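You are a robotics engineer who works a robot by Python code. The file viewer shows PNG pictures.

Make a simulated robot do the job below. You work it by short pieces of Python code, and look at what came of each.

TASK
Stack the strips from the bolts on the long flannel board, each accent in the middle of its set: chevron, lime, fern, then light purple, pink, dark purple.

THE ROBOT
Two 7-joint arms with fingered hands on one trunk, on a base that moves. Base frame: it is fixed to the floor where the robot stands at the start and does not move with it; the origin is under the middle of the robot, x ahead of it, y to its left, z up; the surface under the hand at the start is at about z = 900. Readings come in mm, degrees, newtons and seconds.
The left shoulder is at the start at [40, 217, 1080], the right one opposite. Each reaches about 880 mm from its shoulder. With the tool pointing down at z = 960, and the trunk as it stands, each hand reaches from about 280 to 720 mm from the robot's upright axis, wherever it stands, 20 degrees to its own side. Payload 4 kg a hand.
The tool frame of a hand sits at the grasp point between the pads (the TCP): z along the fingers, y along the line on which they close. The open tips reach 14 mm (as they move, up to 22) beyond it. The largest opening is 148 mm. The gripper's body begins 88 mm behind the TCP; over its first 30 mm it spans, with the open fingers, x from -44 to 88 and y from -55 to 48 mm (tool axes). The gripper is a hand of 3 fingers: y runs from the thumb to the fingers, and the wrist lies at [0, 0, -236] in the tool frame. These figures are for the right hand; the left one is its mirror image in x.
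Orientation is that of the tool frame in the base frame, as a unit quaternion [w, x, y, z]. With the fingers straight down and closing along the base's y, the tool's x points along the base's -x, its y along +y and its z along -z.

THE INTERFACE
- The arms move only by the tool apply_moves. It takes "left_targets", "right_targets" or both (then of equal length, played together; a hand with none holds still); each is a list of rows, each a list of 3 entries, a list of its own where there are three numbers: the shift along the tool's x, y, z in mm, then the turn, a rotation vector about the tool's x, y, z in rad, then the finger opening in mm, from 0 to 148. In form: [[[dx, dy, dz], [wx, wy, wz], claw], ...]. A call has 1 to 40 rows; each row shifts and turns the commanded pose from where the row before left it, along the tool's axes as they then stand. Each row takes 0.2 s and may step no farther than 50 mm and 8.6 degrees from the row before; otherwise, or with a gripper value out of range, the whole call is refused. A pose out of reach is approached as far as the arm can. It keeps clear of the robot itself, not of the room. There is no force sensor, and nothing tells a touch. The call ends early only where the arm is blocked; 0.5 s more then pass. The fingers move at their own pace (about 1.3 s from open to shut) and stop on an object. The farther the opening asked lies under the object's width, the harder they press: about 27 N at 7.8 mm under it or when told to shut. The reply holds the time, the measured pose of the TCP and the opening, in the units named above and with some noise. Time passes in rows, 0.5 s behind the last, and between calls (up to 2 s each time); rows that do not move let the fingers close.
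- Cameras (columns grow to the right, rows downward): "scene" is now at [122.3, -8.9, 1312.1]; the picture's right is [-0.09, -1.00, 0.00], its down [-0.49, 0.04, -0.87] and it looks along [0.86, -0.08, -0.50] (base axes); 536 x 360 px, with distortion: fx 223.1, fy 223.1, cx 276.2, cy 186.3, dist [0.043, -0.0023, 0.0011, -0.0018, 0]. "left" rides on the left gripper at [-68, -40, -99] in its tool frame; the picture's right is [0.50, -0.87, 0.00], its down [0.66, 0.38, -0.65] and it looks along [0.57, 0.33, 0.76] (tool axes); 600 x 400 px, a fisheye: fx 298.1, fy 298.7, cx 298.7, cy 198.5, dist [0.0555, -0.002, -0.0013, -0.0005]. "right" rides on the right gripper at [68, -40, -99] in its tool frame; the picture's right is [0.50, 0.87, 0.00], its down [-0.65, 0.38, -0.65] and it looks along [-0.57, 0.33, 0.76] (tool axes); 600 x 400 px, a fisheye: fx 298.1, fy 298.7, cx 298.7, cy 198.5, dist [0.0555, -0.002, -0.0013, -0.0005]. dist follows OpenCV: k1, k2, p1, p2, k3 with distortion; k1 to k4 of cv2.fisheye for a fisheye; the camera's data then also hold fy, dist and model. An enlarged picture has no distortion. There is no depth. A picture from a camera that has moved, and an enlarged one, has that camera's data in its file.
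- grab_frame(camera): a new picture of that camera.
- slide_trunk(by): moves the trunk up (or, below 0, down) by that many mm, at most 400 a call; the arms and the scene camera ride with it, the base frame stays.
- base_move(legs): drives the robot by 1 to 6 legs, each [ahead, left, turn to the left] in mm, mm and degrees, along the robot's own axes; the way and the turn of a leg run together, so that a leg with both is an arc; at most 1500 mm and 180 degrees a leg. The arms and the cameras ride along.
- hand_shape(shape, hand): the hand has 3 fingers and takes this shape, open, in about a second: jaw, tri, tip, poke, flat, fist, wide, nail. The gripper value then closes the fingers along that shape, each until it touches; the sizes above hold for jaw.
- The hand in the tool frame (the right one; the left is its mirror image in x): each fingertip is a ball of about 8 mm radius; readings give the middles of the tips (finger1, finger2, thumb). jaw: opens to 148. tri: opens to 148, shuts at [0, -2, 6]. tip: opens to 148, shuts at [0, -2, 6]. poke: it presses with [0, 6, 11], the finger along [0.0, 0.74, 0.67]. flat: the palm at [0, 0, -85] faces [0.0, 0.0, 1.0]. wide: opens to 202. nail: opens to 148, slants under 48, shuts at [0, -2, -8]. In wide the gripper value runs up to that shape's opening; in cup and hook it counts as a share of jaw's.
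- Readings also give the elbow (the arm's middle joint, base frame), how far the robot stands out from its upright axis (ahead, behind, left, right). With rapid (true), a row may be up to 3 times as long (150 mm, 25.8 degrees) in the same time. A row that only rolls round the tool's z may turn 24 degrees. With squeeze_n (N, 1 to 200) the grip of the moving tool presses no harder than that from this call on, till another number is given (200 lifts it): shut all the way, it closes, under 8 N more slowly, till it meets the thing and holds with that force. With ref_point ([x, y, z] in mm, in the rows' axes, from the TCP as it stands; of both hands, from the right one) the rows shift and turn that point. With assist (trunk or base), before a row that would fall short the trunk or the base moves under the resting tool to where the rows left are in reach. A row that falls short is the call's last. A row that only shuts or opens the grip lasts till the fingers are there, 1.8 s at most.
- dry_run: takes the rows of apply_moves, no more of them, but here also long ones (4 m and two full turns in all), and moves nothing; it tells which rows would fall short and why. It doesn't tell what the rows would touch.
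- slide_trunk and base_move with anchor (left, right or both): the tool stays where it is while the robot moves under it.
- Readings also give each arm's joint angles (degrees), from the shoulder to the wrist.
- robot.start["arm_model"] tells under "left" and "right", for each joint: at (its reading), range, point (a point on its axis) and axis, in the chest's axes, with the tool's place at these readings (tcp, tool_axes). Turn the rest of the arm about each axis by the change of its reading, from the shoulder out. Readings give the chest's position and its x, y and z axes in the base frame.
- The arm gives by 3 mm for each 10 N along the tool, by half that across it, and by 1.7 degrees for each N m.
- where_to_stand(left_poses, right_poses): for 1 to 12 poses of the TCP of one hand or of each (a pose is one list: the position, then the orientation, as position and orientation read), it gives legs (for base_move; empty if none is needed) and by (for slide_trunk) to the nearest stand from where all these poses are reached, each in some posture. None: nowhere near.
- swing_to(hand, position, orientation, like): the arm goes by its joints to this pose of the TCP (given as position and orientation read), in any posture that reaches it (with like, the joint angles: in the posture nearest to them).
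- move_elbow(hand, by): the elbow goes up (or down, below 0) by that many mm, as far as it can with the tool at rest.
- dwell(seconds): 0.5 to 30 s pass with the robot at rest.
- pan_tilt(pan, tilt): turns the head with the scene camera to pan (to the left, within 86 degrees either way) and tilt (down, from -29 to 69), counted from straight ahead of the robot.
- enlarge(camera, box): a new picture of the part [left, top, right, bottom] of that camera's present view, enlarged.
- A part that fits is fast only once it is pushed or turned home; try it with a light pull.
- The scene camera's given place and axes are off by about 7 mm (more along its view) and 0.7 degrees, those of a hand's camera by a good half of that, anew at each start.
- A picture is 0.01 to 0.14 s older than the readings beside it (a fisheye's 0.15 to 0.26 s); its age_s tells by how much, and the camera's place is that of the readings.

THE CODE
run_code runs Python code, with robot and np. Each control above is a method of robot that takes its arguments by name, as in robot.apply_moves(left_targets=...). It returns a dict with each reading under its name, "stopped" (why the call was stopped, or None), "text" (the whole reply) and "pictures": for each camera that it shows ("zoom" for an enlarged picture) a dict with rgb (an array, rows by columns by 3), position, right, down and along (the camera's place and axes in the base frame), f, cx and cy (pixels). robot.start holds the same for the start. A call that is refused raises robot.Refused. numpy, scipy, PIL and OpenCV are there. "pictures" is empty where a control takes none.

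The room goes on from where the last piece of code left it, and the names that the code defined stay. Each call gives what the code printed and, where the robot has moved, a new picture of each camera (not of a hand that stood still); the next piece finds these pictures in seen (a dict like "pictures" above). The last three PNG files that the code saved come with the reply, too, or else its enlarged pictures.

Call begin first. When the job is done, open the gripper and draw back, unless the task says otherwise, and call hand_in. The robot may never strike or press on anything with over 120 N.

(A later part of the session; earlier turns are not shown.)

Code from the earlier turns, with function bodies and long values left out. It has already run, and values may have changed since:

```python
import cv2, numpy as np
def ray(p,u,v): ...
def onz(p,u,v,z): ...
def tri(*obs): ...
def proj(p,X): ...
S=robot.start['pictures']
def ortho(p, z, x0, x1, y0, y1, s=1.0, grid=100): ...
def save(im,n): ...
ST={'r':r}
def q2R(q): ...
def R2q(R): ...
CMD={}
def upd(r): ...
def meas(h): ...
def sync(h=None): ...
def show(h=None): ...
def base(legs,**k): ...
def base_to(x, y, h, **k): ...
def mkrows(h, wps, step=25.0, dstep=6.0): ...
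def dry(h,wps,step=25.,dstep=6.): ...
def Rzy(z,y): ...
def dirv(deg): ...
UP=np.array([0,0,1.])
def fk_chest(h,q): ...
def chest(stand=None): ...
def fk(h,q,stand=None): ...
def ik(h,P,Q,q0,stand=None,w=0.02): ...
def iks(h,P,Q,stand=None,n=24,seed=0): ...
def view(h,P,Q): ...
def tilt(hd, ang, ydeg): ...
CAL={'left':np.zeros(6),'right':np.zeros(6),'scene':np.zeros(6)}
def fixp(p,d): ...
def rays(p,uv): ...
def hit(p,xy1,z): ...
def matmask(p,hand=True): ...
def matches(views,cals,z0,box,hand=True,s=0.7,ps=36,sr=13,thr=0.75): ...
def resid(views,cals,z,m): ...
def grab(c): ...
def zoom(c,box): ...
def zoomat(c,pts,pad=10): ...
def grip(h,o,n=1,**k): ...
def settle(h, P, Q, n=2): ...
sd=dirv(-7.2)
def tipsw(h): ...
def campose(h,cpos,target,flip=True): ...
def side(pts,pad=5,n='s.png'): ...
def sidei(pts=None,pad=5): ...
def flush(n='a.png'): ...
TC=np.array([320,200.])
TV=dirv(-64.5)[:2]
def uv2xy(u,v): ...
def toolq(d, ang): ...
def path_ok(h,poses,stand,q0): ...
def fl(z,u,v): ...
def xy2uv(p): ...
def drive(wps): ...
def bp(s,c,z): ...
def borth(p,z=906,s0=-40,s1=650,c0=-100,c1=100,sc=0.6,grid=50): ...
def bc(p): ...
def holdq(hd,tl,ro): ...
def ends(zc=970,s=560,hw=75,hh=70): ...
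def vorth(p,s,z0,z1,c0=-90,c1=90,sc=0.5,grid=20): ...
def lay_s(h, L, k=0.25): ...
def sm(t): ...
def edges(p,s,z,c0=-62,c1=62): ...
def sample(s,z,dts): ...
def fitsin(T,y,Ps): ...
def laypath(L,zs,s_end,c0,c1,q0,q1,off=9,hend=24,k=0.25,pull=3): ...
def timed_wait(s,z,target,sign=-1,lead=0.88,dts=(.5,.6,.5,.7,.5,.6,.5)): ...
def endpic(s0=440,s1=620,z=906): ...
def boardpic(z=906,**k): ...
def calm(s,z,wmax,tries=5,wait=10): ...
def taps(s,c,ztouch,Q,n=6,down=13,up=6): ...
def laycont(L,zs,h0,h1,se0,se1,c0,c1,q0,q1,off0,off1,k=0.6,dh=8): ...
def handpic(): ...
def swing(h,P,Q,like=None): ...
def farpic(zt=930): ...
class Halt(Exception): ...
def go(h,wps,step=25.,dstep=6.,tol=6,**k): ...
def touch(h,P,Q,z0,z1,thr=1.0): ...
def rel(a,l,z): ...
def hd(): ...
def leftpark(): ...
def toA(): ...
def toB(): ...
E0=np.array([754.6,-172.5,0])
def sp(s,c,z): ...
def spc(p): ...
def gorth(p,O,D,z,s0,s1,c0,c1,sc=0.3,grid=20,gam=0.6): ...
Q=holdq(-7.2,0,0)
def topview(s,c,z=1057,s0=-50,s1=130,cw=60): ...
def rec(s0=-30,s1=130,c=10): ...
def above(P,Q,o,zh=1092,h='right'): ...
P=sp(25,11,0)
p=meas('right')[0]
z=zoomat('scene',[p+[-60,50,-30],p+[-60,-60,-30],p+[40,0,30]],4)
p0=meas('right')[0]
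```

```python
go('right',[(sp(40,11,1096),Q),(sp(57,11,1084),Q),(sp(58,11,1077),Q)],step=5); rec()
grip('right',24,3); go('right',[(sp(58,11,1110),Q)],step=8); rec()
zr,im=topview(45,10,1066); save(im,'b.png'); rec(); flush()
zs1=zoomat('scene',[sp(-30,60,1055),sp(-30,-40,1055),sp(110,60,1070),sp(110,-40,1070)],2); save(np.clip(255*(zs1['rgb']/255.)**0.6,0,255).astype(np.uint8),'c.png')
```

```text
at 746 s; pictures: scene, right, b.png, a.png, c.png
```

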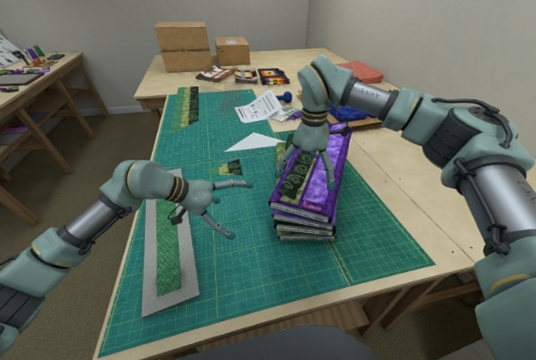

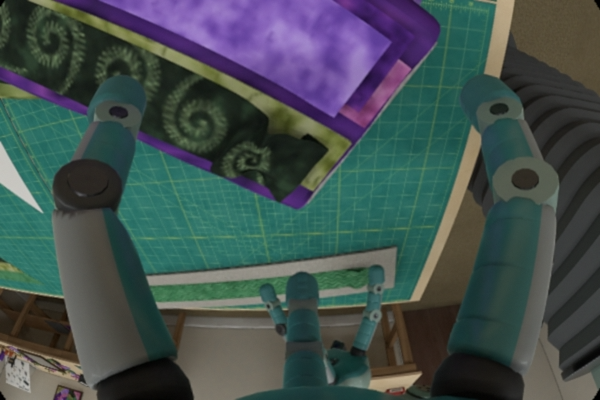

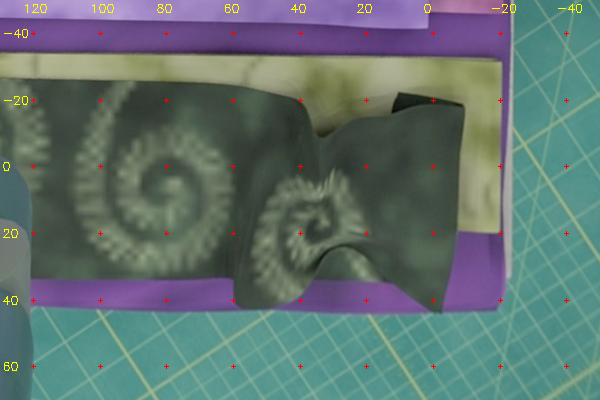

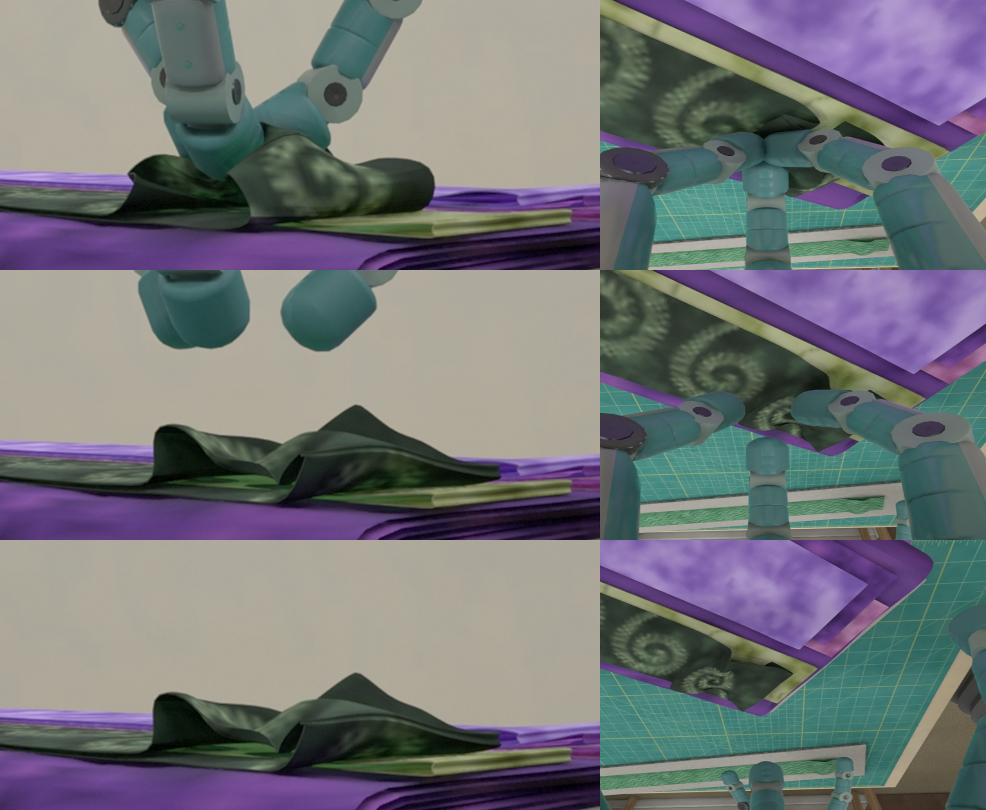

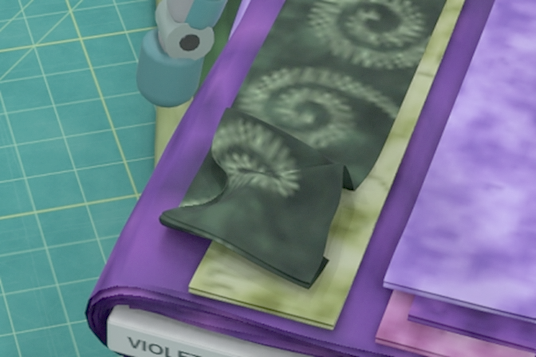

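```python
P=sp(27,11,0); above(P,Q,42,zh=1105)
go('right',[([P[0],P[1],1076],Q)],step=6); go('right',[([P[0],P[1],1070],Q)],step=2); print(meas('right')[0]); rec()
r=grip('right',0,4); print(meas('right')[0],r['right_opening'],r['right_fingertips']); rec()
def liftoff(h,Q,dzs=(3,6,12,22)):
    p0=CMD[h][0].copy()
    for dz in dzs:
        try: r=go(h,[(p0+UP*dz,Q)])
        except Halt as e_: print('halt',e_); return
    print(meas(h)[0],r[h+'_opening'],r[h+'_fingertips'])
liftoff('right',Q); rec()
go('right',[(sp(35,11,1135),Q)],step=6); rec(); flush()
```

```text
tips [[24.9, 15.3, 6.2], [-25.5, 14.2, 5.7], [-0.6, -29.0, 5.8]]
[ 782.7 -165.  1070.8]
[ 782.7 -165.2 1071. ] 2.4 [[10.2, 5.3, 7.0], [-11.4, 6.2, 5.6], [0.3, -8.7, 5.9]]
[ 781.9 -165.9 1093.2] 0.1 [[7.9, 4.4, 7.3], [-8.8, 5.1, 7.1], [0.2, -5.3, 6.2]]
at 760 s; pictures: scene, right, a.png
```

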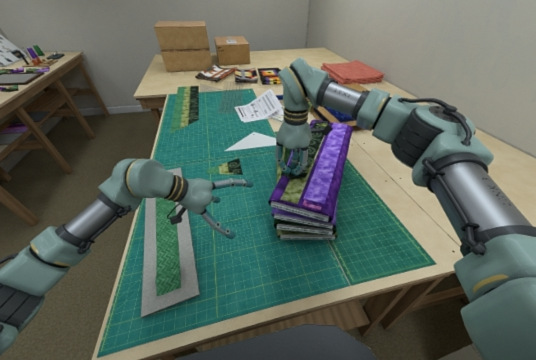

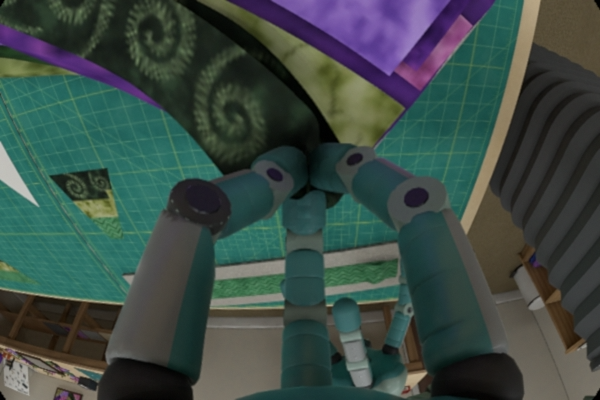

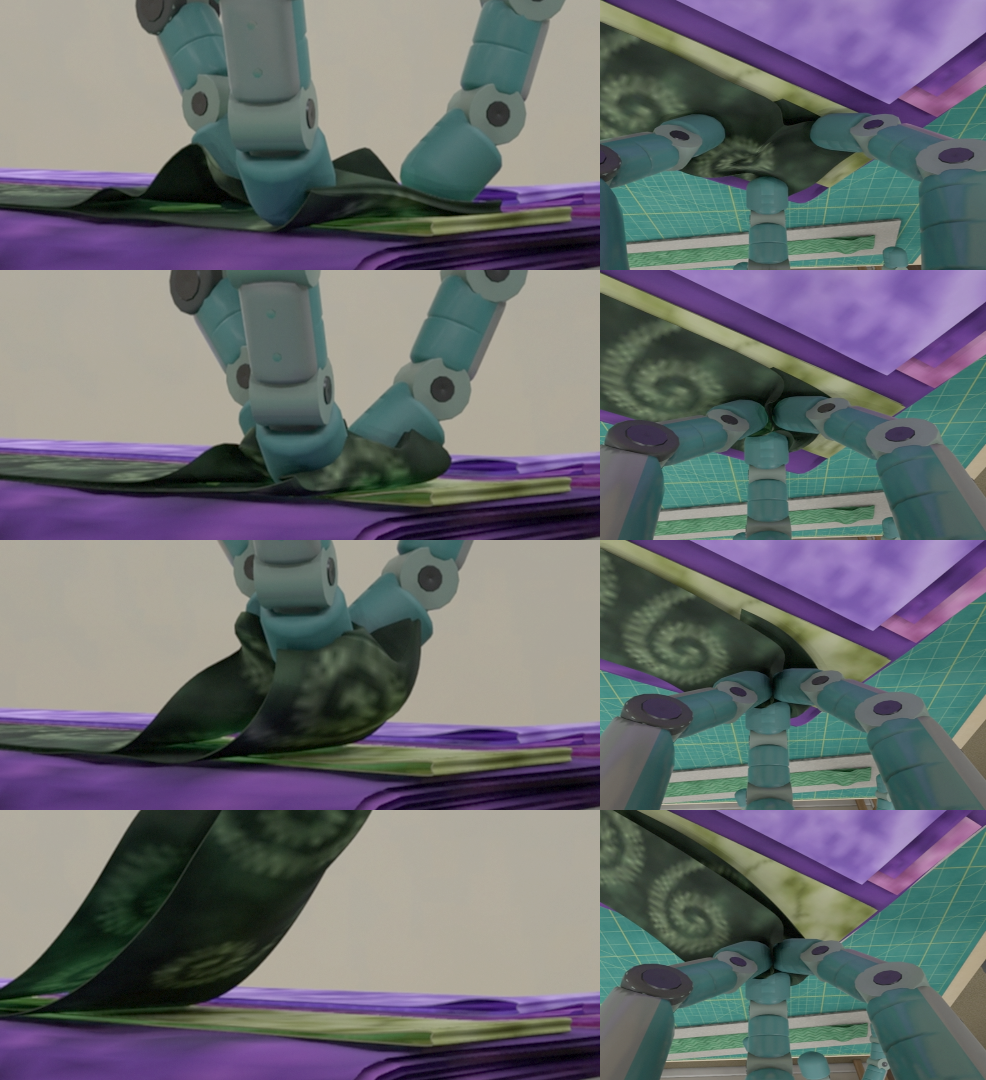

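```python
def peel(c,h='right'):
    W=[(sp(55,c,1250),holdq(-7.2,0,0)),(sp(110,c,1410),holdq(-7.2,32,0)),(sp(175,c,1640),holdq(-7.2,70,0))]
    go(h,W,step=10,dstep=3)
peel(9); show('right')
upd(robot.pan_tilt(pan=-15,tilt=15))
PL2,QL2=campose('left',np.array([640,120,1280.]),[930,-190,1250]); go('left',[(PL2,QL2)]); robot.dwell(seconds=2)
def br(im,g=0.6): return np.clip(255*(im/255.)**g,0,255).astype(np.uint8)
p=meas('right')[0]
a=zoomat('scene',[p+[0,70,-430],p+[0,-60,-600]],5); b=zoomat('left',[p+[50,50,-430],p+[-50,-50,-600]],5)
A=np.zeros((600,536,3),np.uint8); A[:357]=br(a['rgb']); save(np.hstack([br(b['rgb'][::-1,::-1]),A]),'a.png'); save(br(zoom('right',[200,80,440,280])['rgb']),'b.png')
```

```text
right [ 932.4 -186.8 1640.9] z [0.93, -0.117, -0.348] y [-0.345, 0.044, -0.937] op 0.1 err [ 3.1 -1.3  0.9] J [132.9, 6.1, -105.9, 31.1, -140.8, 91.3, 22.8] elb [544.1, -330.5, 1571.2]
base [166.0, -249.7, 24.3] chest [171.3, -250.1, 1325.4] t 772.7
at 778 s; pictures: scene, right, left, a.png, b.png
```

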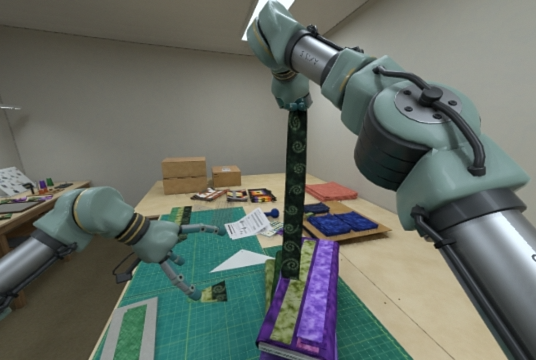

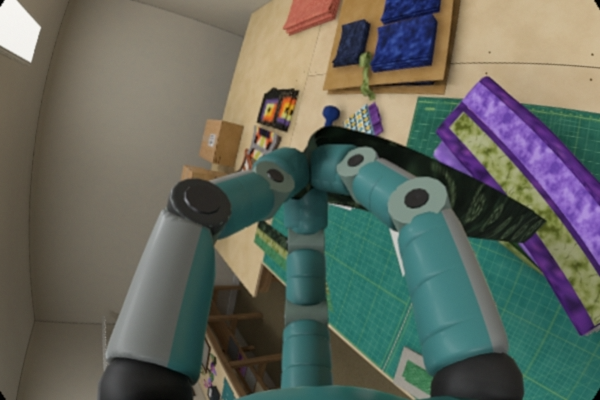

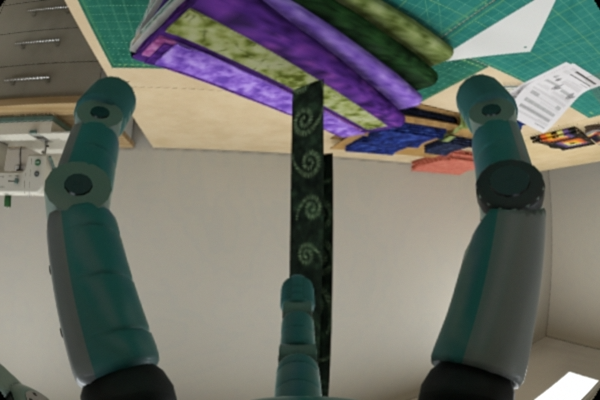

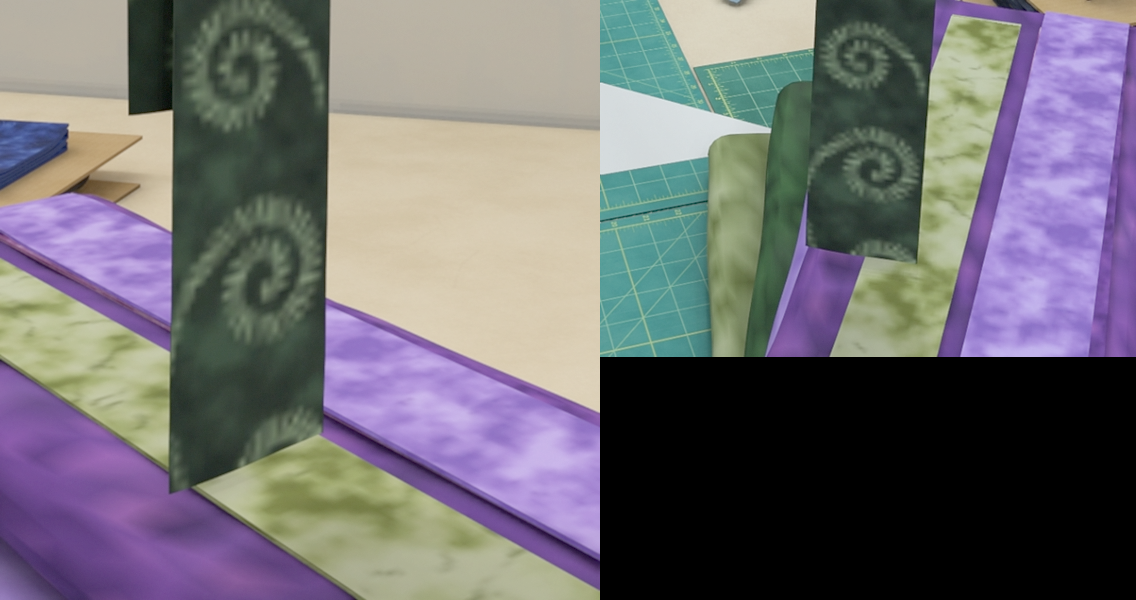

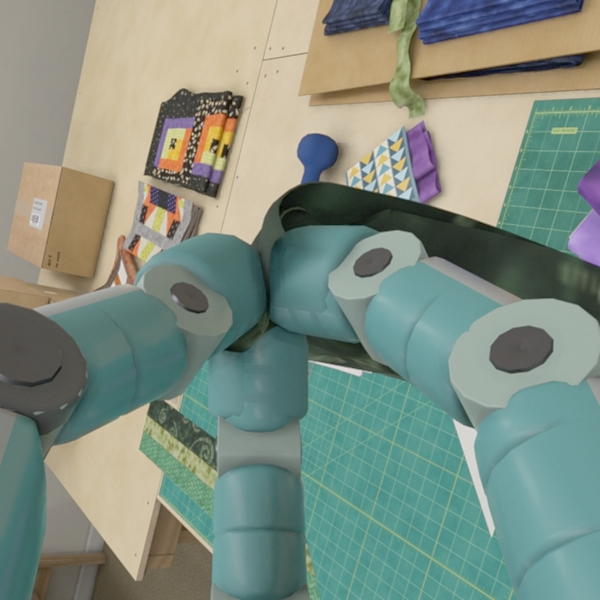

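```python
print(tri((a,206,246),fl(b,170,492)),tri((a,317,263),fl(b,322,434)), 'short',onz(*fl(b,130,114),1180))
stB=(*uv2xy(305,-352),-61.5,1329)
for tl in (15,30):
  for ro in (180,):
    poses=[(bp(590-lay_s(h,565,.3),-125,900+h),holdq(34,tl,ro)) for h in (580,500,400,300,200,100,25)]
    for m_,q in iks('right',*poses[0],stand=stB,n=14)[:3]:
        mm,q2=path_ok('right',poses,stB,q); print(tl,ro,round(mm),q2[0],q2[-1])
```

```text
(array([ 946.1, -144.3, 1075.2]), [1.0, 1.0]) (array([ 944. , -206.7, 1072.8]), [0.7, 0.7]) short [ 978.9 -157.1 1180. ]
at 778 s; pictures: none, as the robot has not moved
```

```python
for u in (400,460,520):
  for tl in (20,35):
    st=(*uv2xy(u,-345),-61.5,1329)
    poses=[(bp(585-lay_s(h,565,.3),-125,900+h),holdq(34,tl if h>150 else 15,180)) for h in (580,500,400,300,200,100,25)]
    best=None
    for q0 in ([125,10,-85,80,-100,90,120],[125,10,-85,80,120,-90,-20],[110,10,-70,70,-110,110,150],[110,10,-70,70,130,-110,-20]):
        mm,q2=path_ok('right',poses,st,q0)
        print(u,tl,round(mm),q2[0],q2[-1])
```

```text
400 20 -48 [126.1 -20.  -89.8  20.  -83.8 104.7 103. ] [ 75.   34.2 -97.8  42.1 -94.3  83.2  63.2]
400 20 -48 [ 125.9  -20.   -88.6   20.1  161.  -104.9  -10.8] [ 66.   33.4 -69.7  42.2 116.  -95.7 -62.4]
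400 20 -48 [126.1 -20.  -89.6  20.  -84.  104.7 103. ] [ 75.   34.2 -97.6  42.1 -94.5  83.3  63.2]
400 20 -48 [ 125.9  -20.   -88.6   20.1  161.  -105.   -10.8] [ 66.   33.4 -69.7  42.2 116.  -95.7 -62.4]
400 35 -28 [123.1 -20.  -88.6  14.1 -75.6 103.7  99.5] [  77.2   33.9 -104.5   42.1  -87.7   80.5   63.3]
400 35 -28 [ 122.1  -20.   -80.1   14.3  161.  -104.8  -14. ] [ 70.   34.2 -82.1  42.2 123.5 -90.  -64.9]
400 35 -28 [122.9 -20.  -87.4  14.1 -76.9 103.8  99.6] [  76.8   34.  -103.2   42.1  -88.9   81.    63.3]
400 35 -28 [ 122.1  -20.   -80.1   14.3  161.  -104.8  -14. ] [ 70.   34.2 -82.1  42.2 123.5 -90.  -64.9]
460 20 -31 [126.4 -20.  -88.1  11.6 -95.5 121.6  87.7] [ 73.3  33.5 -93.7  27.9 -96.3  89.8  47.8]
460 20 -31 [ 125.6  -20.   -80.5   11.8  161.  -122.7   -7.5] [ 66.9  32.5 -64.7  28.  115.2 -99.  -74.4]
460 20 -31 [126.  -20.  -84.2  11.7 -99.8 122.1  87.6] [  72.3   33.5  -89.6   27.9 -100.4   91.    47.6]
460 20 -31 [ 125.6  -20.   -80.5   11.8  161.  -122.7   -7.5] [ 66.9  32.5 -64.7  28.  115.2 -99.  -74.4]
460 35 -14 [122.5 -17.  -79.7  11.  -92.3 118.4  88.7] [  72.3   33.5  -89.5   27.9 -100.6   91.1   47.6]
460 35 -14 [ 120.6  -17.8  -56.5   11.   146.3 -122.    -8.2] [  64.8   31.4  -53.9   28.   107.3 -102.6  -73.2]
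460 35 -14 [ 121.6  -17.3  -69.1   11.  -103.9  119.9   88.4] [  69.9   33.3  -78.7   27.9 -111.4   94.4   46.8]
460 35 -14 [ 120.8  -17.7  -58.8   11.   148.4 -121.6   -8.5] [  65.2   31.7  -56.4   28.   109.1 -101.8  -73.4]
520 20 -18 [ 126.6  -16.   -91.6   11.  -100.5  133.5   76.1] [ 72.2  31.1 -90.2  11.  -98.2  93.2  32.6]
520 20 -18 [ 123.1  -17.2  -49.1   11.   141.2 -141.9    2.2] [ 68.2  29.5 -40.9  11.   93.3 -99.8 -89.1]
520 20 -18 [ 125.6  -16.1  -80.4   11.  -113.   135.4   75.5] [  71.1   31.   -78.2   11.  -110.3   94.7   32.3]
520 20 -18 [ 123.5  -16.9  -54.9   10.9  146.2 -140.6    1.2] [ 68.5  29.8 -46.   11.   97.9 -99.2 -89.2]
520 35 -8 [122.9 -11.9 -84.5  11.9 -93.9 129.   79.2] [  72.    31.1  -88.4   11.  -100.    93.4   32.6]
520 35 -8 [ 120.5  -12.9  -56.2   11.6  154.  -134.2   -3.1] [ 69.   30.2 -53.1  11.  104.3 -98.2 -89.3]
520 35 -8 [ 121.8  -12.1  -72.9   12.  -106.7  130.9   78.9] [  70.9   30.9  -76.3   11.  -112.2   95.    32.2]
520 35 -8 [ 120.3  -13.1  -53.2   11.5  151.3 -134.9   -2.6] [ 68.8  30.  -50.1  11.  101.6 -98.6 -89.3]
at 778 s; pictures: none, as the robot has not moved
```

```python
def parkpose(h,L=565,k=.25,s0=-40,c=-125):
    t=np.clip((L-h-100)/(L-125),0,1)
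    return (bp(s0+lay_s(h,L,k),c,900.4+h),holdq(34,50-55*t,0))
for u,hsr in [(100,(600,560,500,430,350)),(160,(600,560,500,430,350)),(220,(600,560,500,430,350,280)),(450,(350,280,200,100,25)),(520,(350,280,200,100,25)),(600,(350,280,200,100,25))]:
    st=(*uv2xy(u,-345),-61.5,1329)
    mm,q2=path_ok('right',[parkpose(h) for h in hsr],st,[120,20,-85,70,-100,80,-30]); print(u,round(mm),q2[0],q2[-1])
```

```text
100 -22 [ 117.9   10.2  -83.3   11.   -89.3  131.2 -117.2] [100.1 -20.  -84.   14.7 -88.8  97.4 -89.5]
160 -25 [ 118.3   15.5  -84.8   11.   -93.2  137.2 -124.5] [ 96.3  -3.7 -76.   42.6 -98.   95.8 -77.1]
220 -31 [ 119.    20.7  -87.3   11.   -95.9  141.6 -131.2] [  92.4   -7.6  -79.8   43.5 -105.2   95.1  -73.6]
450 -4 [100.3  35.6 -88.   68.7 -84.6  99.9 -91.5] [  71.7  -20.   -91.2   30.1 -135.8   96.   -72.2]
520 16 [ 101.6   41.3  -90.6   65.5  -85.   106.  -102.1] [  79.7   -7.  -110.    51.7 -114.8   87.1  -60.1]
600 30 [ 103.7   45.3  -95.2   57.2  -87.   115.  -117.6] [  80.3    6.7 -107.9   67.7 -120.    87.   -57.1]
at 778 s; pictures: none, as the robot has not moved
```

```python
def tp(u,v,z): return np.array([*uv2xy(u,v),z])
def parkpose(h,L=565,k=.25,v0=905,u=40,tl0=40):
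    t=np.clip((L-h-100)/(L-125),0,1)
    return (tp(u,v0-lay_s(h,L,k),900.4+h),holdq(115.5,tl0-(tl0+5)*t,0))
for v in (340,400,460,520):
  for u in (40,115):
    st=(*uv2xy(-335,v),24.5,1329)
    mm,q2=path_ok('right',[parkpose(h,u=u) for h in (600,560,500,430,350,280,200,100,25)],st,[120,40,-85,70,-100,90,-90]); print(v,u,round(mm),q2[0],q2[-1])
upd(robot.pan_tilt(pan=-30,tilt=50)); g=grab('scene')
save(gorth(g,np.array([*TC,0]),np.array([*-TV,0]),900.4,-1000,0,-300,100,sc=1.0,grid=100,gam=.8),'a.png')
```

```text
340 40 -51 [ 160.3   57.6 -144.    37.6 -107.   161.  -167.4] [  92.8    0.5 -127.7  105.2 -114.9   67.8   -4.1]
340 115 -61 [ 146.4   49.3 -144.    21.8  -96.7  157.1 -169. ] [  93.8   -0.8 -130.1   89.4 -102.2   64.5  -21.6]
400 40 -30 [ 160.5   56.6 -144.    46.  -100.   161.  -159.4] [  97.   -12.3 -132.7   96.3 -100.6   58.8   -3.4]
400 115 -39 [ 146.3   47.3 -144.    27.9  -94.7  161.  -167.9] [  95.3  -11.9 -134.2   80.2  -90.2   60.8  -23.6]
460 40 -9 [ 159.3   53.6 -144.    52.1  -93.4  161.  -153.7] [  95.   -20.  -130.8   85.3  -95.1   62.3   -9.1]
460 115 -20 [ 146.3   44.8 -144.    34.4  -89.3  161.  -161.8] [  92.3  -20.  -132.7   68.   -87.    66.1  -29.1]
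520 40 3 [ 148.7   58.  -115.1   62.8  -97.5  157.  -131.2] [  75.8  -20.  -107.4   71.3 -127.    94.7  -25. ]
520 115 -4 [ 145.6   40.8 -144.    38.9  -84.1  161.  -157. ] [  67.5  -20.   -91.    54.6 -145.5  104.9  -48. ]
at 780 s; pictures: scene, a.png
```

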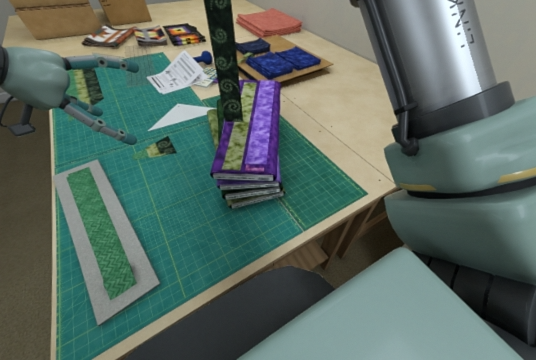

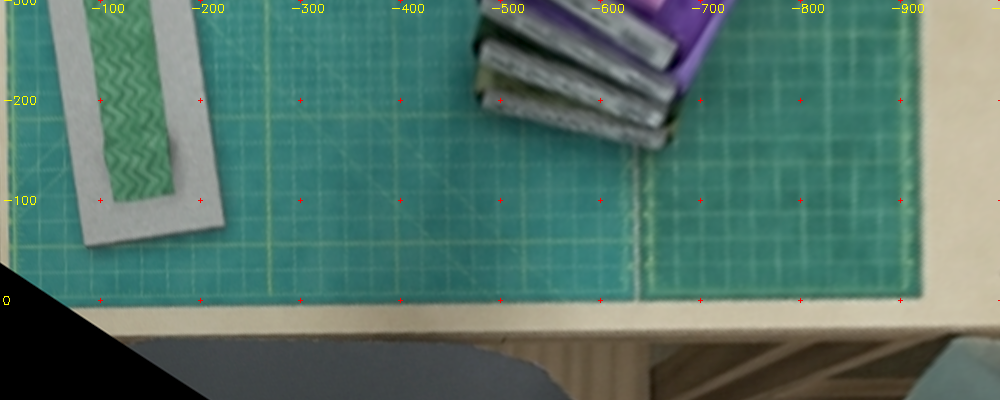

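```python
for v,hsr in [(600,(600,560,500,430,350)),(660,(600,560,500,430,350)),(720,(600,560,500,430,350)),(300,(350,280,200,100,25)),(340,(350,280,200,100,25))]:
  for u in (40,115):
    st=(*uv2xy(-335,v),24.5,1329)
    mm,q2=path_ok('right',[parkpose(h,u=u,tl0=45) for h in hsr],st,[120,30,-85,70,-100,90,-90]); print(v,u,round(mm),q2[0],q2[-1])
upd(robot.pan_tilt(pan=-80,tilt=35)); g=grab('scene'); save(g['rgb'],'a.png')
print(xy2uv(onz(fixp(S['scene'],CAL['scene']),445,326,0)),xy2uv(onz(fixp(S['scene'],CAL['scene']),519,201,900)))
```

```text
600 40 21 [131.4  60.5 -85.   78.  -83.3 135.8 -94.4] [108.1  34.3 -88.2 122.8 -88.9  70.6 -21.8]
600 115 24 [ 130.    50.2  -92.5   59.4  -88.2  140.4 -110. ] [104.4  31.3 -87.5 106.5 -88.3  76.9 -37.8]
660 40 24 [127.8  57.5 -79.4  86.  -75.7 122.7 -78.2] [107.9  24.4 -87.9 118.5 -92.   68.8 -14.8]
660 115 36 [125.8  48.6 -84.1  68.8 -81.8 127.8 -91.8] [103.4  22.3 -86.2 102.5 -91.4  76.1 -32. ]
720 40 26 [125.8  53.  -76.3  91.6 -71.1 111.7 -65.4] [108.8  14.7 -89.  112.2 -92.9  66.5 -10.5]
720 115 36 [123.3  45.  -79.6  75.1 -77.5 117.6 -78.4] [103.9  13.3 -86.8  96.4 -92.3  74.3 -28.4]
300 40 14 [111.2  75.5 -92.4 112.2 -84.6 102.3 -82.5] [  80.5   13.8 -112.2  110.  -133.5   90.2  -16.9]
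300 115 31 [108.1  65.5 -93.1  96.4 -86.  103.3 -89.6] [  81.5   12.6 -110.6   94.3 -126.5   87.4  -31.2]
340 40 15 [110.1  72.  -91.  116.6 -82.9  96.3 -73.2] [  81.5    7.1 -113.1  105.2 -130.1   88.4  -14.7]
340 115 29 [106.9  62.6 -91.4 100.6 -84.8  98.4 -81.1] [  82.     6.3 -111.5   89.4 -123.8   86.4  -29.8]
[-137.8 1291.3] [-144.2 1100.4]
at 781 s; pictures: scene, a.png
```

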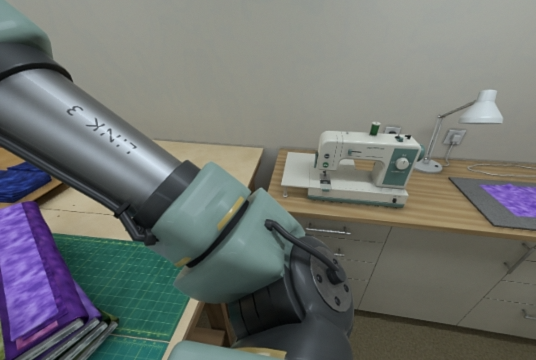

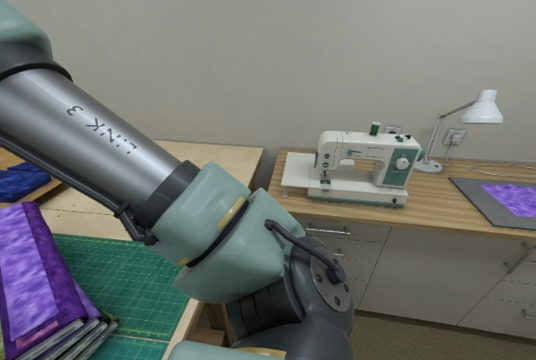

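```python
leftpark(); upd(robot.pan_tilt(pan=-30,tilt=45))
W=[(tp(300,600,1655),holdq(10,68,0)),(tp(120,600,1650),holdq(60,62,0)),(tp(60,615,1560),holdq(100,55,0)),(tp(40,625,1500),holdq(115.5,45,0))]
go('right',W,step=10,dstep=3); show('right')
drive([(-335,620,24.5)]); show('right')
P1,Q1=tp(40,905,1490),holdq(115.5,45,0); go('right',[(P1,Q1)],step=3); settle('right',P1,Q1); robot.dwell(seconds=3)
z=zoomat('scene',[tp(-30,820,900),tp(120,960,900),tp(40,900,1080)],5); save(br(z['rgb'],.7),'a.png')
```

```text
right [ 625.7 -347.3 1503.2] z [-0.317, 0.638, -0.702] y [0.295, -0.637, -0.712] op 0.1 err [ 0.5 -0.4  3.2] J [130.1, 58.9, -81.9, 79.8, -80.6, 132.6, -88.6] elb [564.6, -638.0, 1469.1]
base [166.0, -249.7, 24.3] chest [169.6, -250.2, 1327.1] t 798.7
at [-335.2  622.6] [285.5, -506.2, 24.2] 801.8
right [ 745.6 -601.9 1503.7] z [-0.317, 0.637, -0.702] y [0.3, -0.635, -0.712] op 0.1 err [0. 0. 0.] J [130.1, 58.9, -81.8, 79.9, -80.7, 132.5, -88.7] elb [677.6, -893.3, 1466.1]
base [285.5, -506.2, 24.2] chest [288.4, -504.5, 1326.5] t 801.8
at 808 s; pictures: scene, right, left, a.png
```

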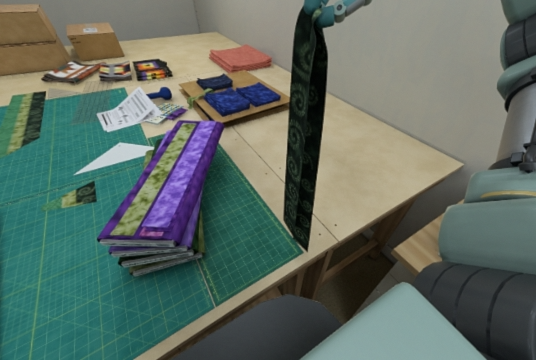

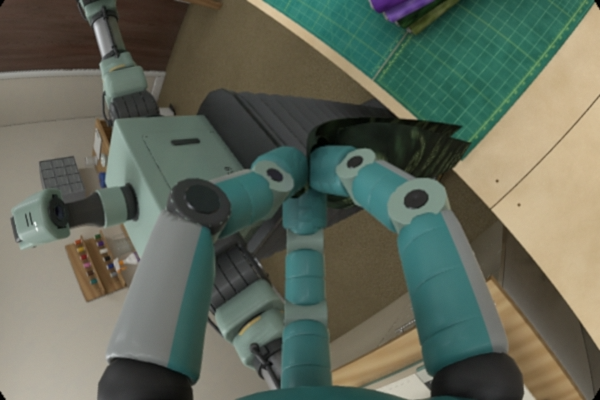

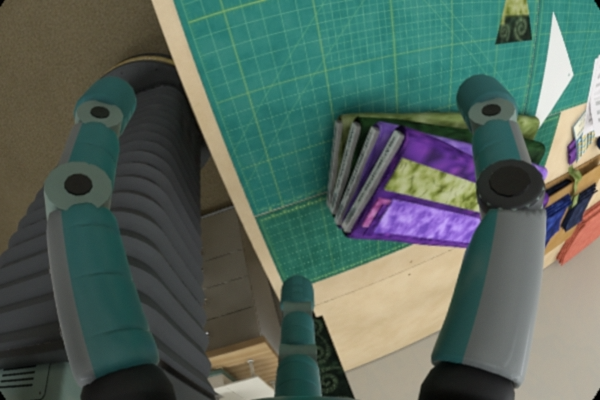

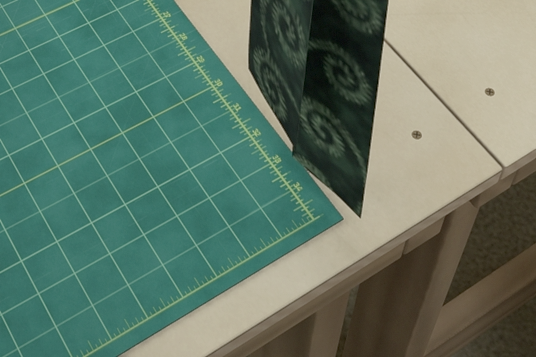

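```python
def parkpath(L,v0,u,hmin,hmax=None,k0=0.04,k1=0.5,Ls=465,drag=25,hend=24):
    out=[];hs=[]
    for dl,ds_ in ((-12,12),(-6,22),(2,30),(10,36)):
        hs.append(L-dl); out.append((tp(u,v0-ds_,900.4+L-dl),holdq(115.5,45,0),None,1))
    for h in np.r_[np.arange(L-24,60,-8.),np.arange(60,hend,-4.),hend]:
        t=np.clip((L-h-100)/(L-125),0,1); w=sm((Ls-30-h)/120)
        hs.append(h); out.append((tp(u,v0-6-lay_s(h,L,k0+(k1-k0)*w)-drag*w,900.4+h),holdq(115.5,45-50*t,0),None,1))
    return np.array(hs),out
taps_=lambda P,Q,zt,n=5,down=8,up=6: go('right',sum([[([P[0],P[1],zt-down],Q,None,2),([P[0],P[1],zt-down],Q,None,1),([P[0],P[1],zt+up],Q,None,2)]+([([P[0],P[1],zt+up],Q,None,1)] if k%2 else []) for k in range(n)],[])+[([P[0],P[1],zt+15],Q,None,3)])
P1=tp(45,900,1490); go('right',[(P1,Q1)],step=3); taps_(P1,Q1,900.4+567,4)
hs,PP=parkpath(567,900,45,0)
i1=int(np.argmax(hs<=425)); i2=int(np.argmax(hs<=340))
go('right',PP[:i1+1])
def lanepic(v0=250,v1=960,z=901,u0=-30,u1=170,sc=0.7):
    a=zoomat('scene',[tp(u0,v0,z),tp(u1,v0,z),tp(u0,v1,z),tp(u1,v1,z)],2); return gorth(a,np.array([*TC,0]),np.array([*-TV,0]),z,-v1,-v0,-u1,-u0,sc=sc,grid=50,gam=.7)
z=zoomat('scene',[tp(-30,680,900),tp(120,930,900),tp(40,760,1050)],5); save(br(z['rgb'],.7),'a.png')
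go('right',PP[i1+1:i2+1]); save(lanepic(550),'b.png')
```

```text
at 823 s; pictures: scene, right, a.png, b.png
```

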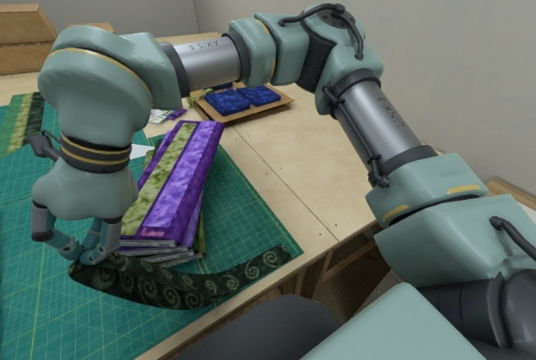

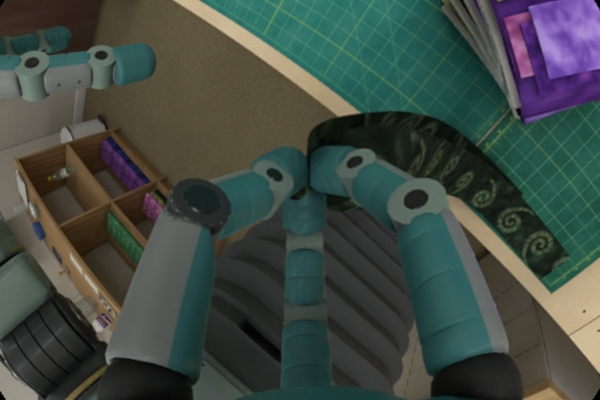

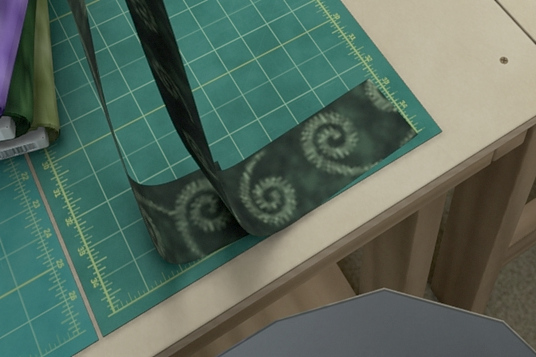

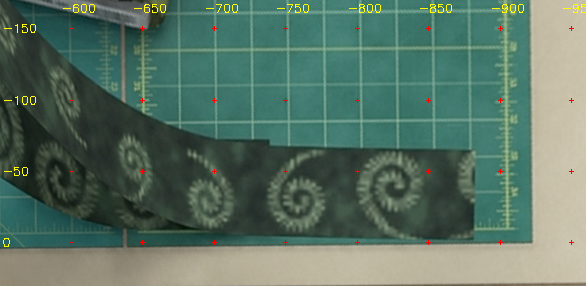

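```python
x,y=uv2xy(-335,330); r=base_to(x,y,hd(),anchor='right'); print(xy2uv(r['robot x, y, heading']),xy2uv(meas('right')[0]),meas('right')[0][2]); upd(robot.pan_tilt(pan=-25,tilt=55))
def parkcont(L,u,h0,h1,v0,v1,k=0.5,dh=8):
    n=max(2,int(np.ceil((h0-h1)/dh))); out=[]
    for t_ in np.linspace(0,1,n+1)[1:]:
        h=h0+(h1-h0)*t_; t=np.clip((L-h-100)/(L-125),0,1)
        out.append((tp(u,v0+(v1-v0)*t_-lay_s(h,L,k),900.4+h),holdq(115.5,45-50*t,0),None,1))
    return out
go('right',parkcont(567,45,hs[i2],200,870,838)); save(lanepic(),'a.png')
go('right',parkcont(567,45,200,60,838,836)); save(lanepic(),'b.png'); show('right')
```

```text
[-338.3  331.9] [ 44.9 523.3] 1239.8
right [480.5 -34.9 959.4] z [0.006, -0.019, -1.0] y [0.431, -0.902, 0.02] op 0.1 err [-2.   1.3 -1. ] J [87.8, 1.3, -113.2, 102.6, -120.9, 81.7, -11.5] elb [608.7, -254.8, 1305.0]
base [157.6, -245.2, 24.5] chest [161.5, -236.8, 1330.9] t 838.8
at 839 s; pictures: scene, right, left, a.png, b.png
```

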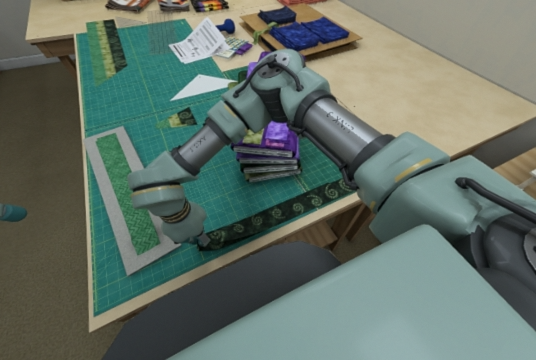

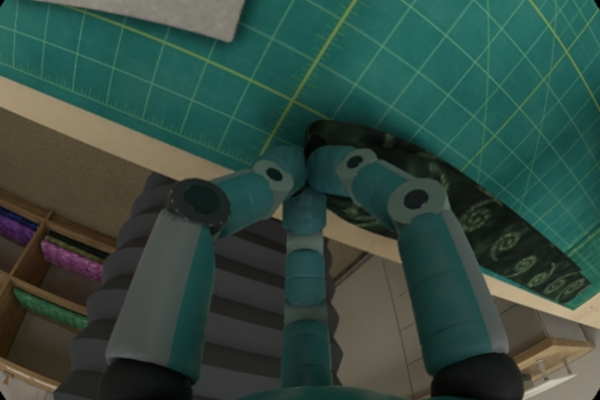

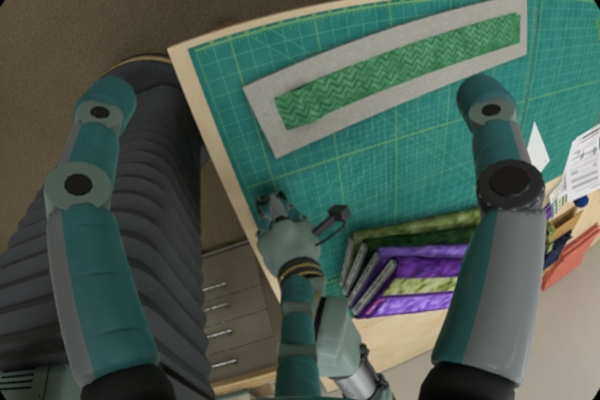

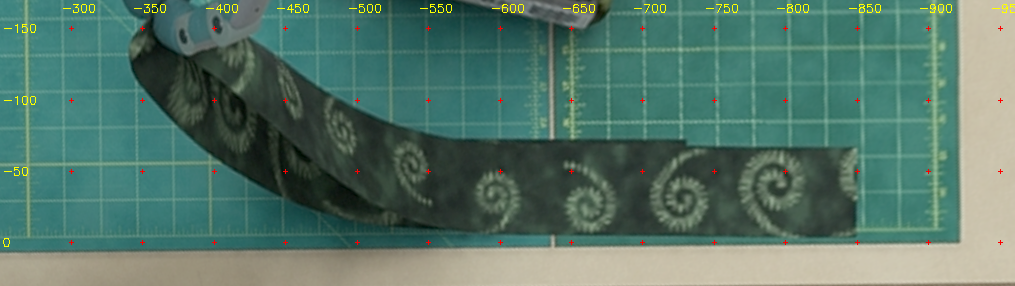

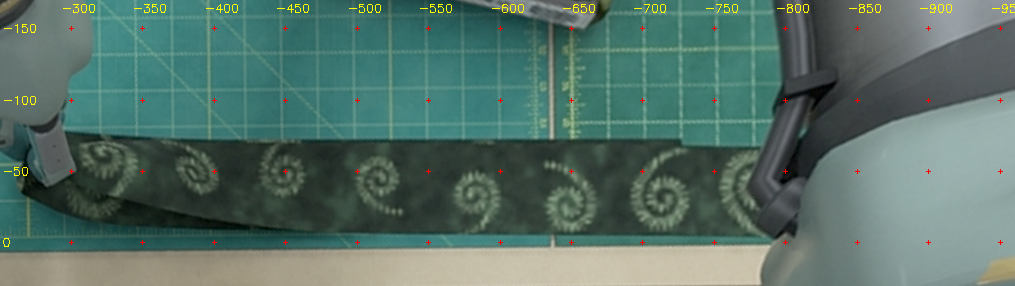

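```python
go('right',parkcont(567,45,60,22,836,832,dh=4)); grip('right',30,3)
p=CMD['right'][0]; go('right',[(p+UP*40,None),(tp(60,330,1020),holdq(115.5,0,0),148)],step=12); robot.dwell(seconds=.5)
LO,LD=np.array([*TC,0]),np.array([*TV,0])   # lane frame: s = v, c = u
def lane_r(v0,v1,u0,u1,z=903):
    zr=zoomat('right',[tp(u0,v0,z),tp(u1,v0,z),tp(u0,v1,z),tp(u1,v1,z)],0); return zr,gorth(zr,LO,LD,z,v0,v1,u0,u1)
go('right',[(tp(10,330,1010),holdq(115.5+180-90,0,0))],step=15) if False else None
zr,im=lane_r(240,420,-10,100); save(im,'a.png'); save(br(zr['rgb']),'b.png')
zs1=zoomat('scene',[tp(-10,240,900),tp(100,240,900),tp(-10,420,900),tp(100,420,930)],2); save(br(zs1['rgb']),'c.png')
```

```text
at 846 s; pictures: scene, right, a.png, b.png, c.png
```

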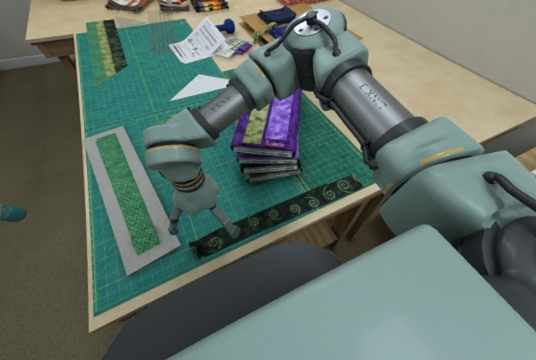

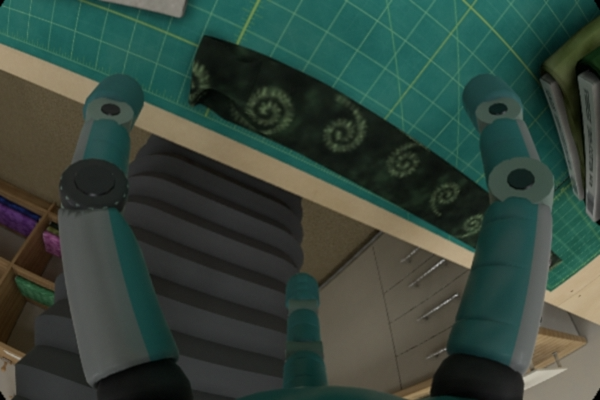

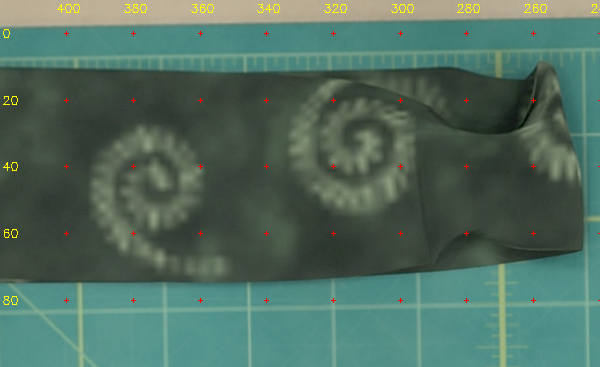

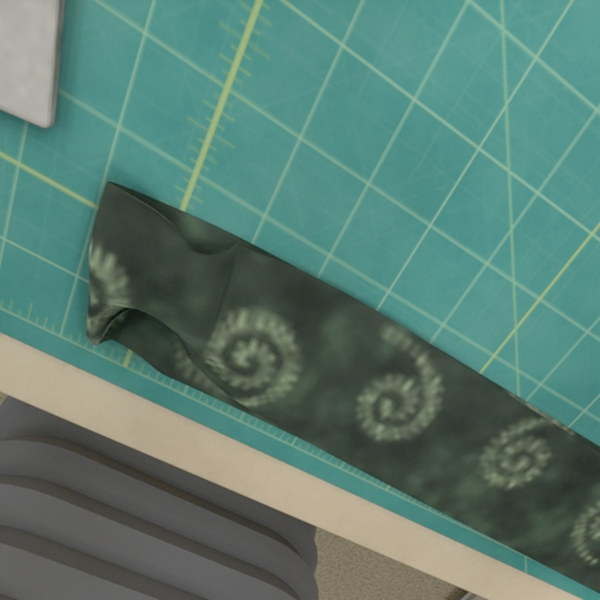

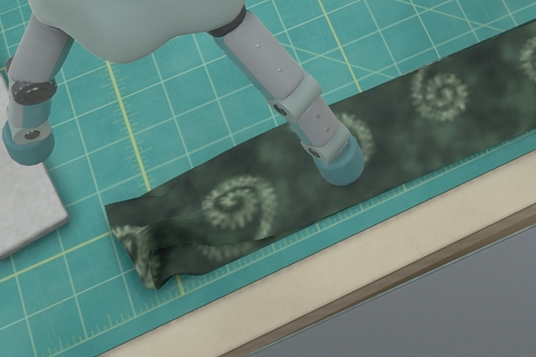

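```python
go('right',[(tp(80,420,1180),holdq(90,0,0))],step=25,dstep=7); drive([(-335,340,24.5)])
poses=[(sp(-20,0,1075),holdq(-7.2,30,180)),(sp(30,0,1075),holdq(-7.2,30,180)),(sp(30,0,1070),holdq(-7.2,0,180)),(sp(55,0,1250),holdq(-7.2,0,180)),(sp(110,0,1410),holdq(-7.2,32,180)),(sp(175,0,1620),holdq(-7.2,70,180)),(rel(550,-120,1610),holdq(24,65,180))]
lay=[(bp(575-lay_s(h,531,.6),0,906+h),holdq(34,60-20*(1-h/540),180)) for h in (560,500,400,300,200,100,25)]
stB=(*uv2xy(305,-352),-61.5,1329)
for m_,q in iks('right',*poses[0],n=20)[:10]:
    mm,q2=path_ok('right',poses,None,q); mm2,q3=path_ok('right',lay,stB,q2[-1]); print(round(mm),q2[0],q2[2],q2[-1],round(mm2),q3[0][-1].round(),q3[-1][-1].round())
```

```text
at [-330.5  339.5] [167.8, -248.7, 24.4] 850.2
15 [ 103.9   24.6 -119.7  108.8   94.   -92.1  148.4] [  94.1   27.9 -103.3   73.   126.   -96.1  104.8] [ 148.1   27.4 -100.1   92.8  110.5  -92.4   94.4] 13 5.0 -55.0
20 [  90.9   29.  -101.2  108.8   95.7 -111.3  150. ] [  85.3   28.5  -86.1   73.   121.1 -109.9  111.4] [ 141.8   28.   -90.3   92.8  109.5 -101.8   97.3] 11 8.0 -51.0
18 [ 102.7   25.2 -117.8  108.8 -142.3   94.1  -87.9] [  95.    27.7 -104.9   73.  -110.5   94.9 -133.1] [ 147.7   27.5  -99.4   92.8 -125.2   93.1 -141. ] -46 -169.0 -112.0
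17 [ 100.4   26.2 -114.5  108.8 -145.    97.6  -90.7] [  93.4   28.  -101.8   73.  -113.7   97.3 -133.9] [ 146.    27.7  -96.7   92.8 -127.6   95.6 -142.3] -46 -169.0 -112.0
9 [ 115.6   15.8 -138.   108.8   92.6  -70.9  147.2] [ 101.8   25.2 -118.9   73.   132.4  -84.2   97.8] [ 155.2   25.7 -111.4   92.8  112.4  -81.6   90.9] 14 1.0 -58.0
7 [ 116.4   14.9 -139.3  108.8 -125.6   69.2  -70.9] [ 104.2   23.8 -124.2   73.   -90.6   80.2 -130.6] [ 158.2   24.4 -116.4   92.8 -109.8   76.8 -134.1] -46 -169.0 -112.0
-59 [  64.9   26.2  -65.3  108.8  157.1  151.6 -148.8] [  61.8   20.   -42.8   82.1  161.   154.7 -169. ] [ 115.4   20.5  -56.6  104.3  161.   147.5 -169. ] -134 -169.0 -83.0
-59 [  61.    24.3  -59.5  108.8  144.3  161.  -161.6] [  61.8   20.   -42.8   82.1  161.   154.7 -169. ] [ 115.4   20.5  -56.6  104.3  161.   147.5 -169. ] -134 -169.0 -83.0
3 [ 119.    11.7 -144.   108.8 -122.    63.1  -67.3] [ 105.5   23.  -127.1   73.   -87.4   78.1 -130.6] [ 159.9   23.6 -119.1   92.8 -107.2   74.1 -133.3] -46 -169.0 -112.0
-59 [  66.4   26.7  -67.3  108.8  161.   148.7 -144.9] [  61.8   20.   -42.8   82.1  161.   154.7 -169. ] [ 115.4   20.5  -56.6  104.3  161.   147.5 -169. ] -134 -169.0 -83.0
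at 850 s; pictures: scene, right, left
```

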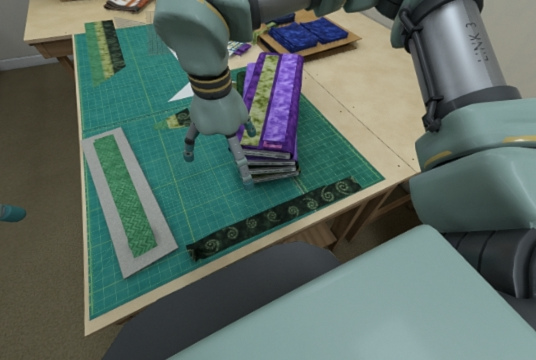

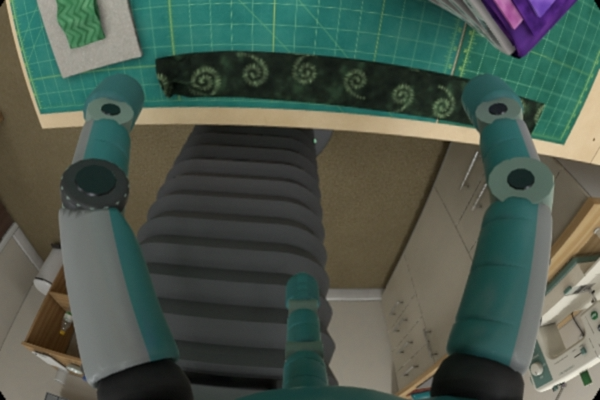

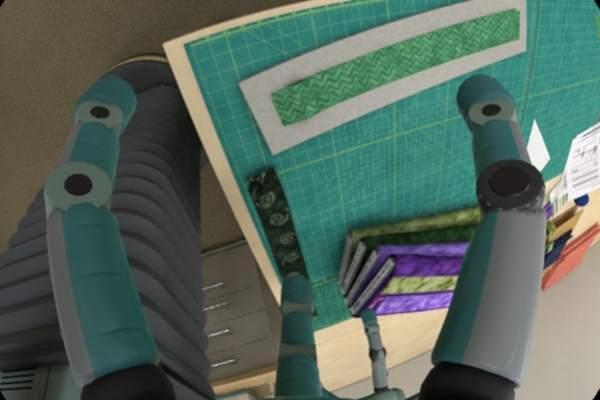

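```python
go('right',[(tp(120,480,1300),holdq(60,0,0),60)],step=30,dstep=7)
Qy=holdq(-7.2,15,180); Ph=tp(150,500,1300)
q,e,m_=ik('right',Ph,Qy,[105,28,-100,90,105,-105,130]); print(q,e,m_)
swing('right',Ph,Qy,like=q); show('right')
PLA,QLA=campose('left',np.array([640,110,1078.]),[775,-170,1060])
go('left',[(PLA+UP*100,QLA),(PLA,QLA)],step=30)
def topview2(s,c,z=1057,s0=-50,s1=130,cw=60):
    go('right',[(sp(s+10,c-30,1150),holdq(-7.2,0,180),148)],step=25); robot.dwell(seconds=.5)
    zr=zoomat('right',[sp(s0,c-cw,z),sp(s0,c+cw,z),sp(s1,c-cw,z),sp(s1,c+cw,z)],0); return zr,gorth(zr,E0,sd,z,s0,s1,c-cw,c+cw)
zr,im=topview2(20,-20,1055); save(im,'a.png'); show('right'); upd(robot.pan_tilt(pan=-12,tilt=42))
```

```text
[ 125.7   30.  -103.3  103.6  142.5 -111.6  137.4] 0.009042287405061643 21.4506270239238
right [ 671.6 -187.4 1300.1] z [0.254, -0.033, -0.967] y [0.959, -0.122, 0.256] op 58.0 err [0. 0. 0.] J [128.6, 29.7, -106.7, 104.5, 142.6, -107.9, 135.4] elb [591.9, -461.1, 1533.1]
base [167.8, -248.6, 24.4] chest [169.2, -243.5, 1330.9] t 858.2
right [ 778.2 -225.6 1151.9] z [0.006, -0.0, -1.0] y [0.992, -0.128, 0.006] op 148.0 err [0.1 0.3 1.9] J [104.2, 36.2, -103.4, 83.2, 134.3, -104.4, 109.8] elb [643.9, -475.6, 1399.5]
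base [167.8, -248.7, 24.4] chest [170.2, -243.5, 1329.9] t 865.2
at 867 s; pictures: scene, right, left, a.png
```

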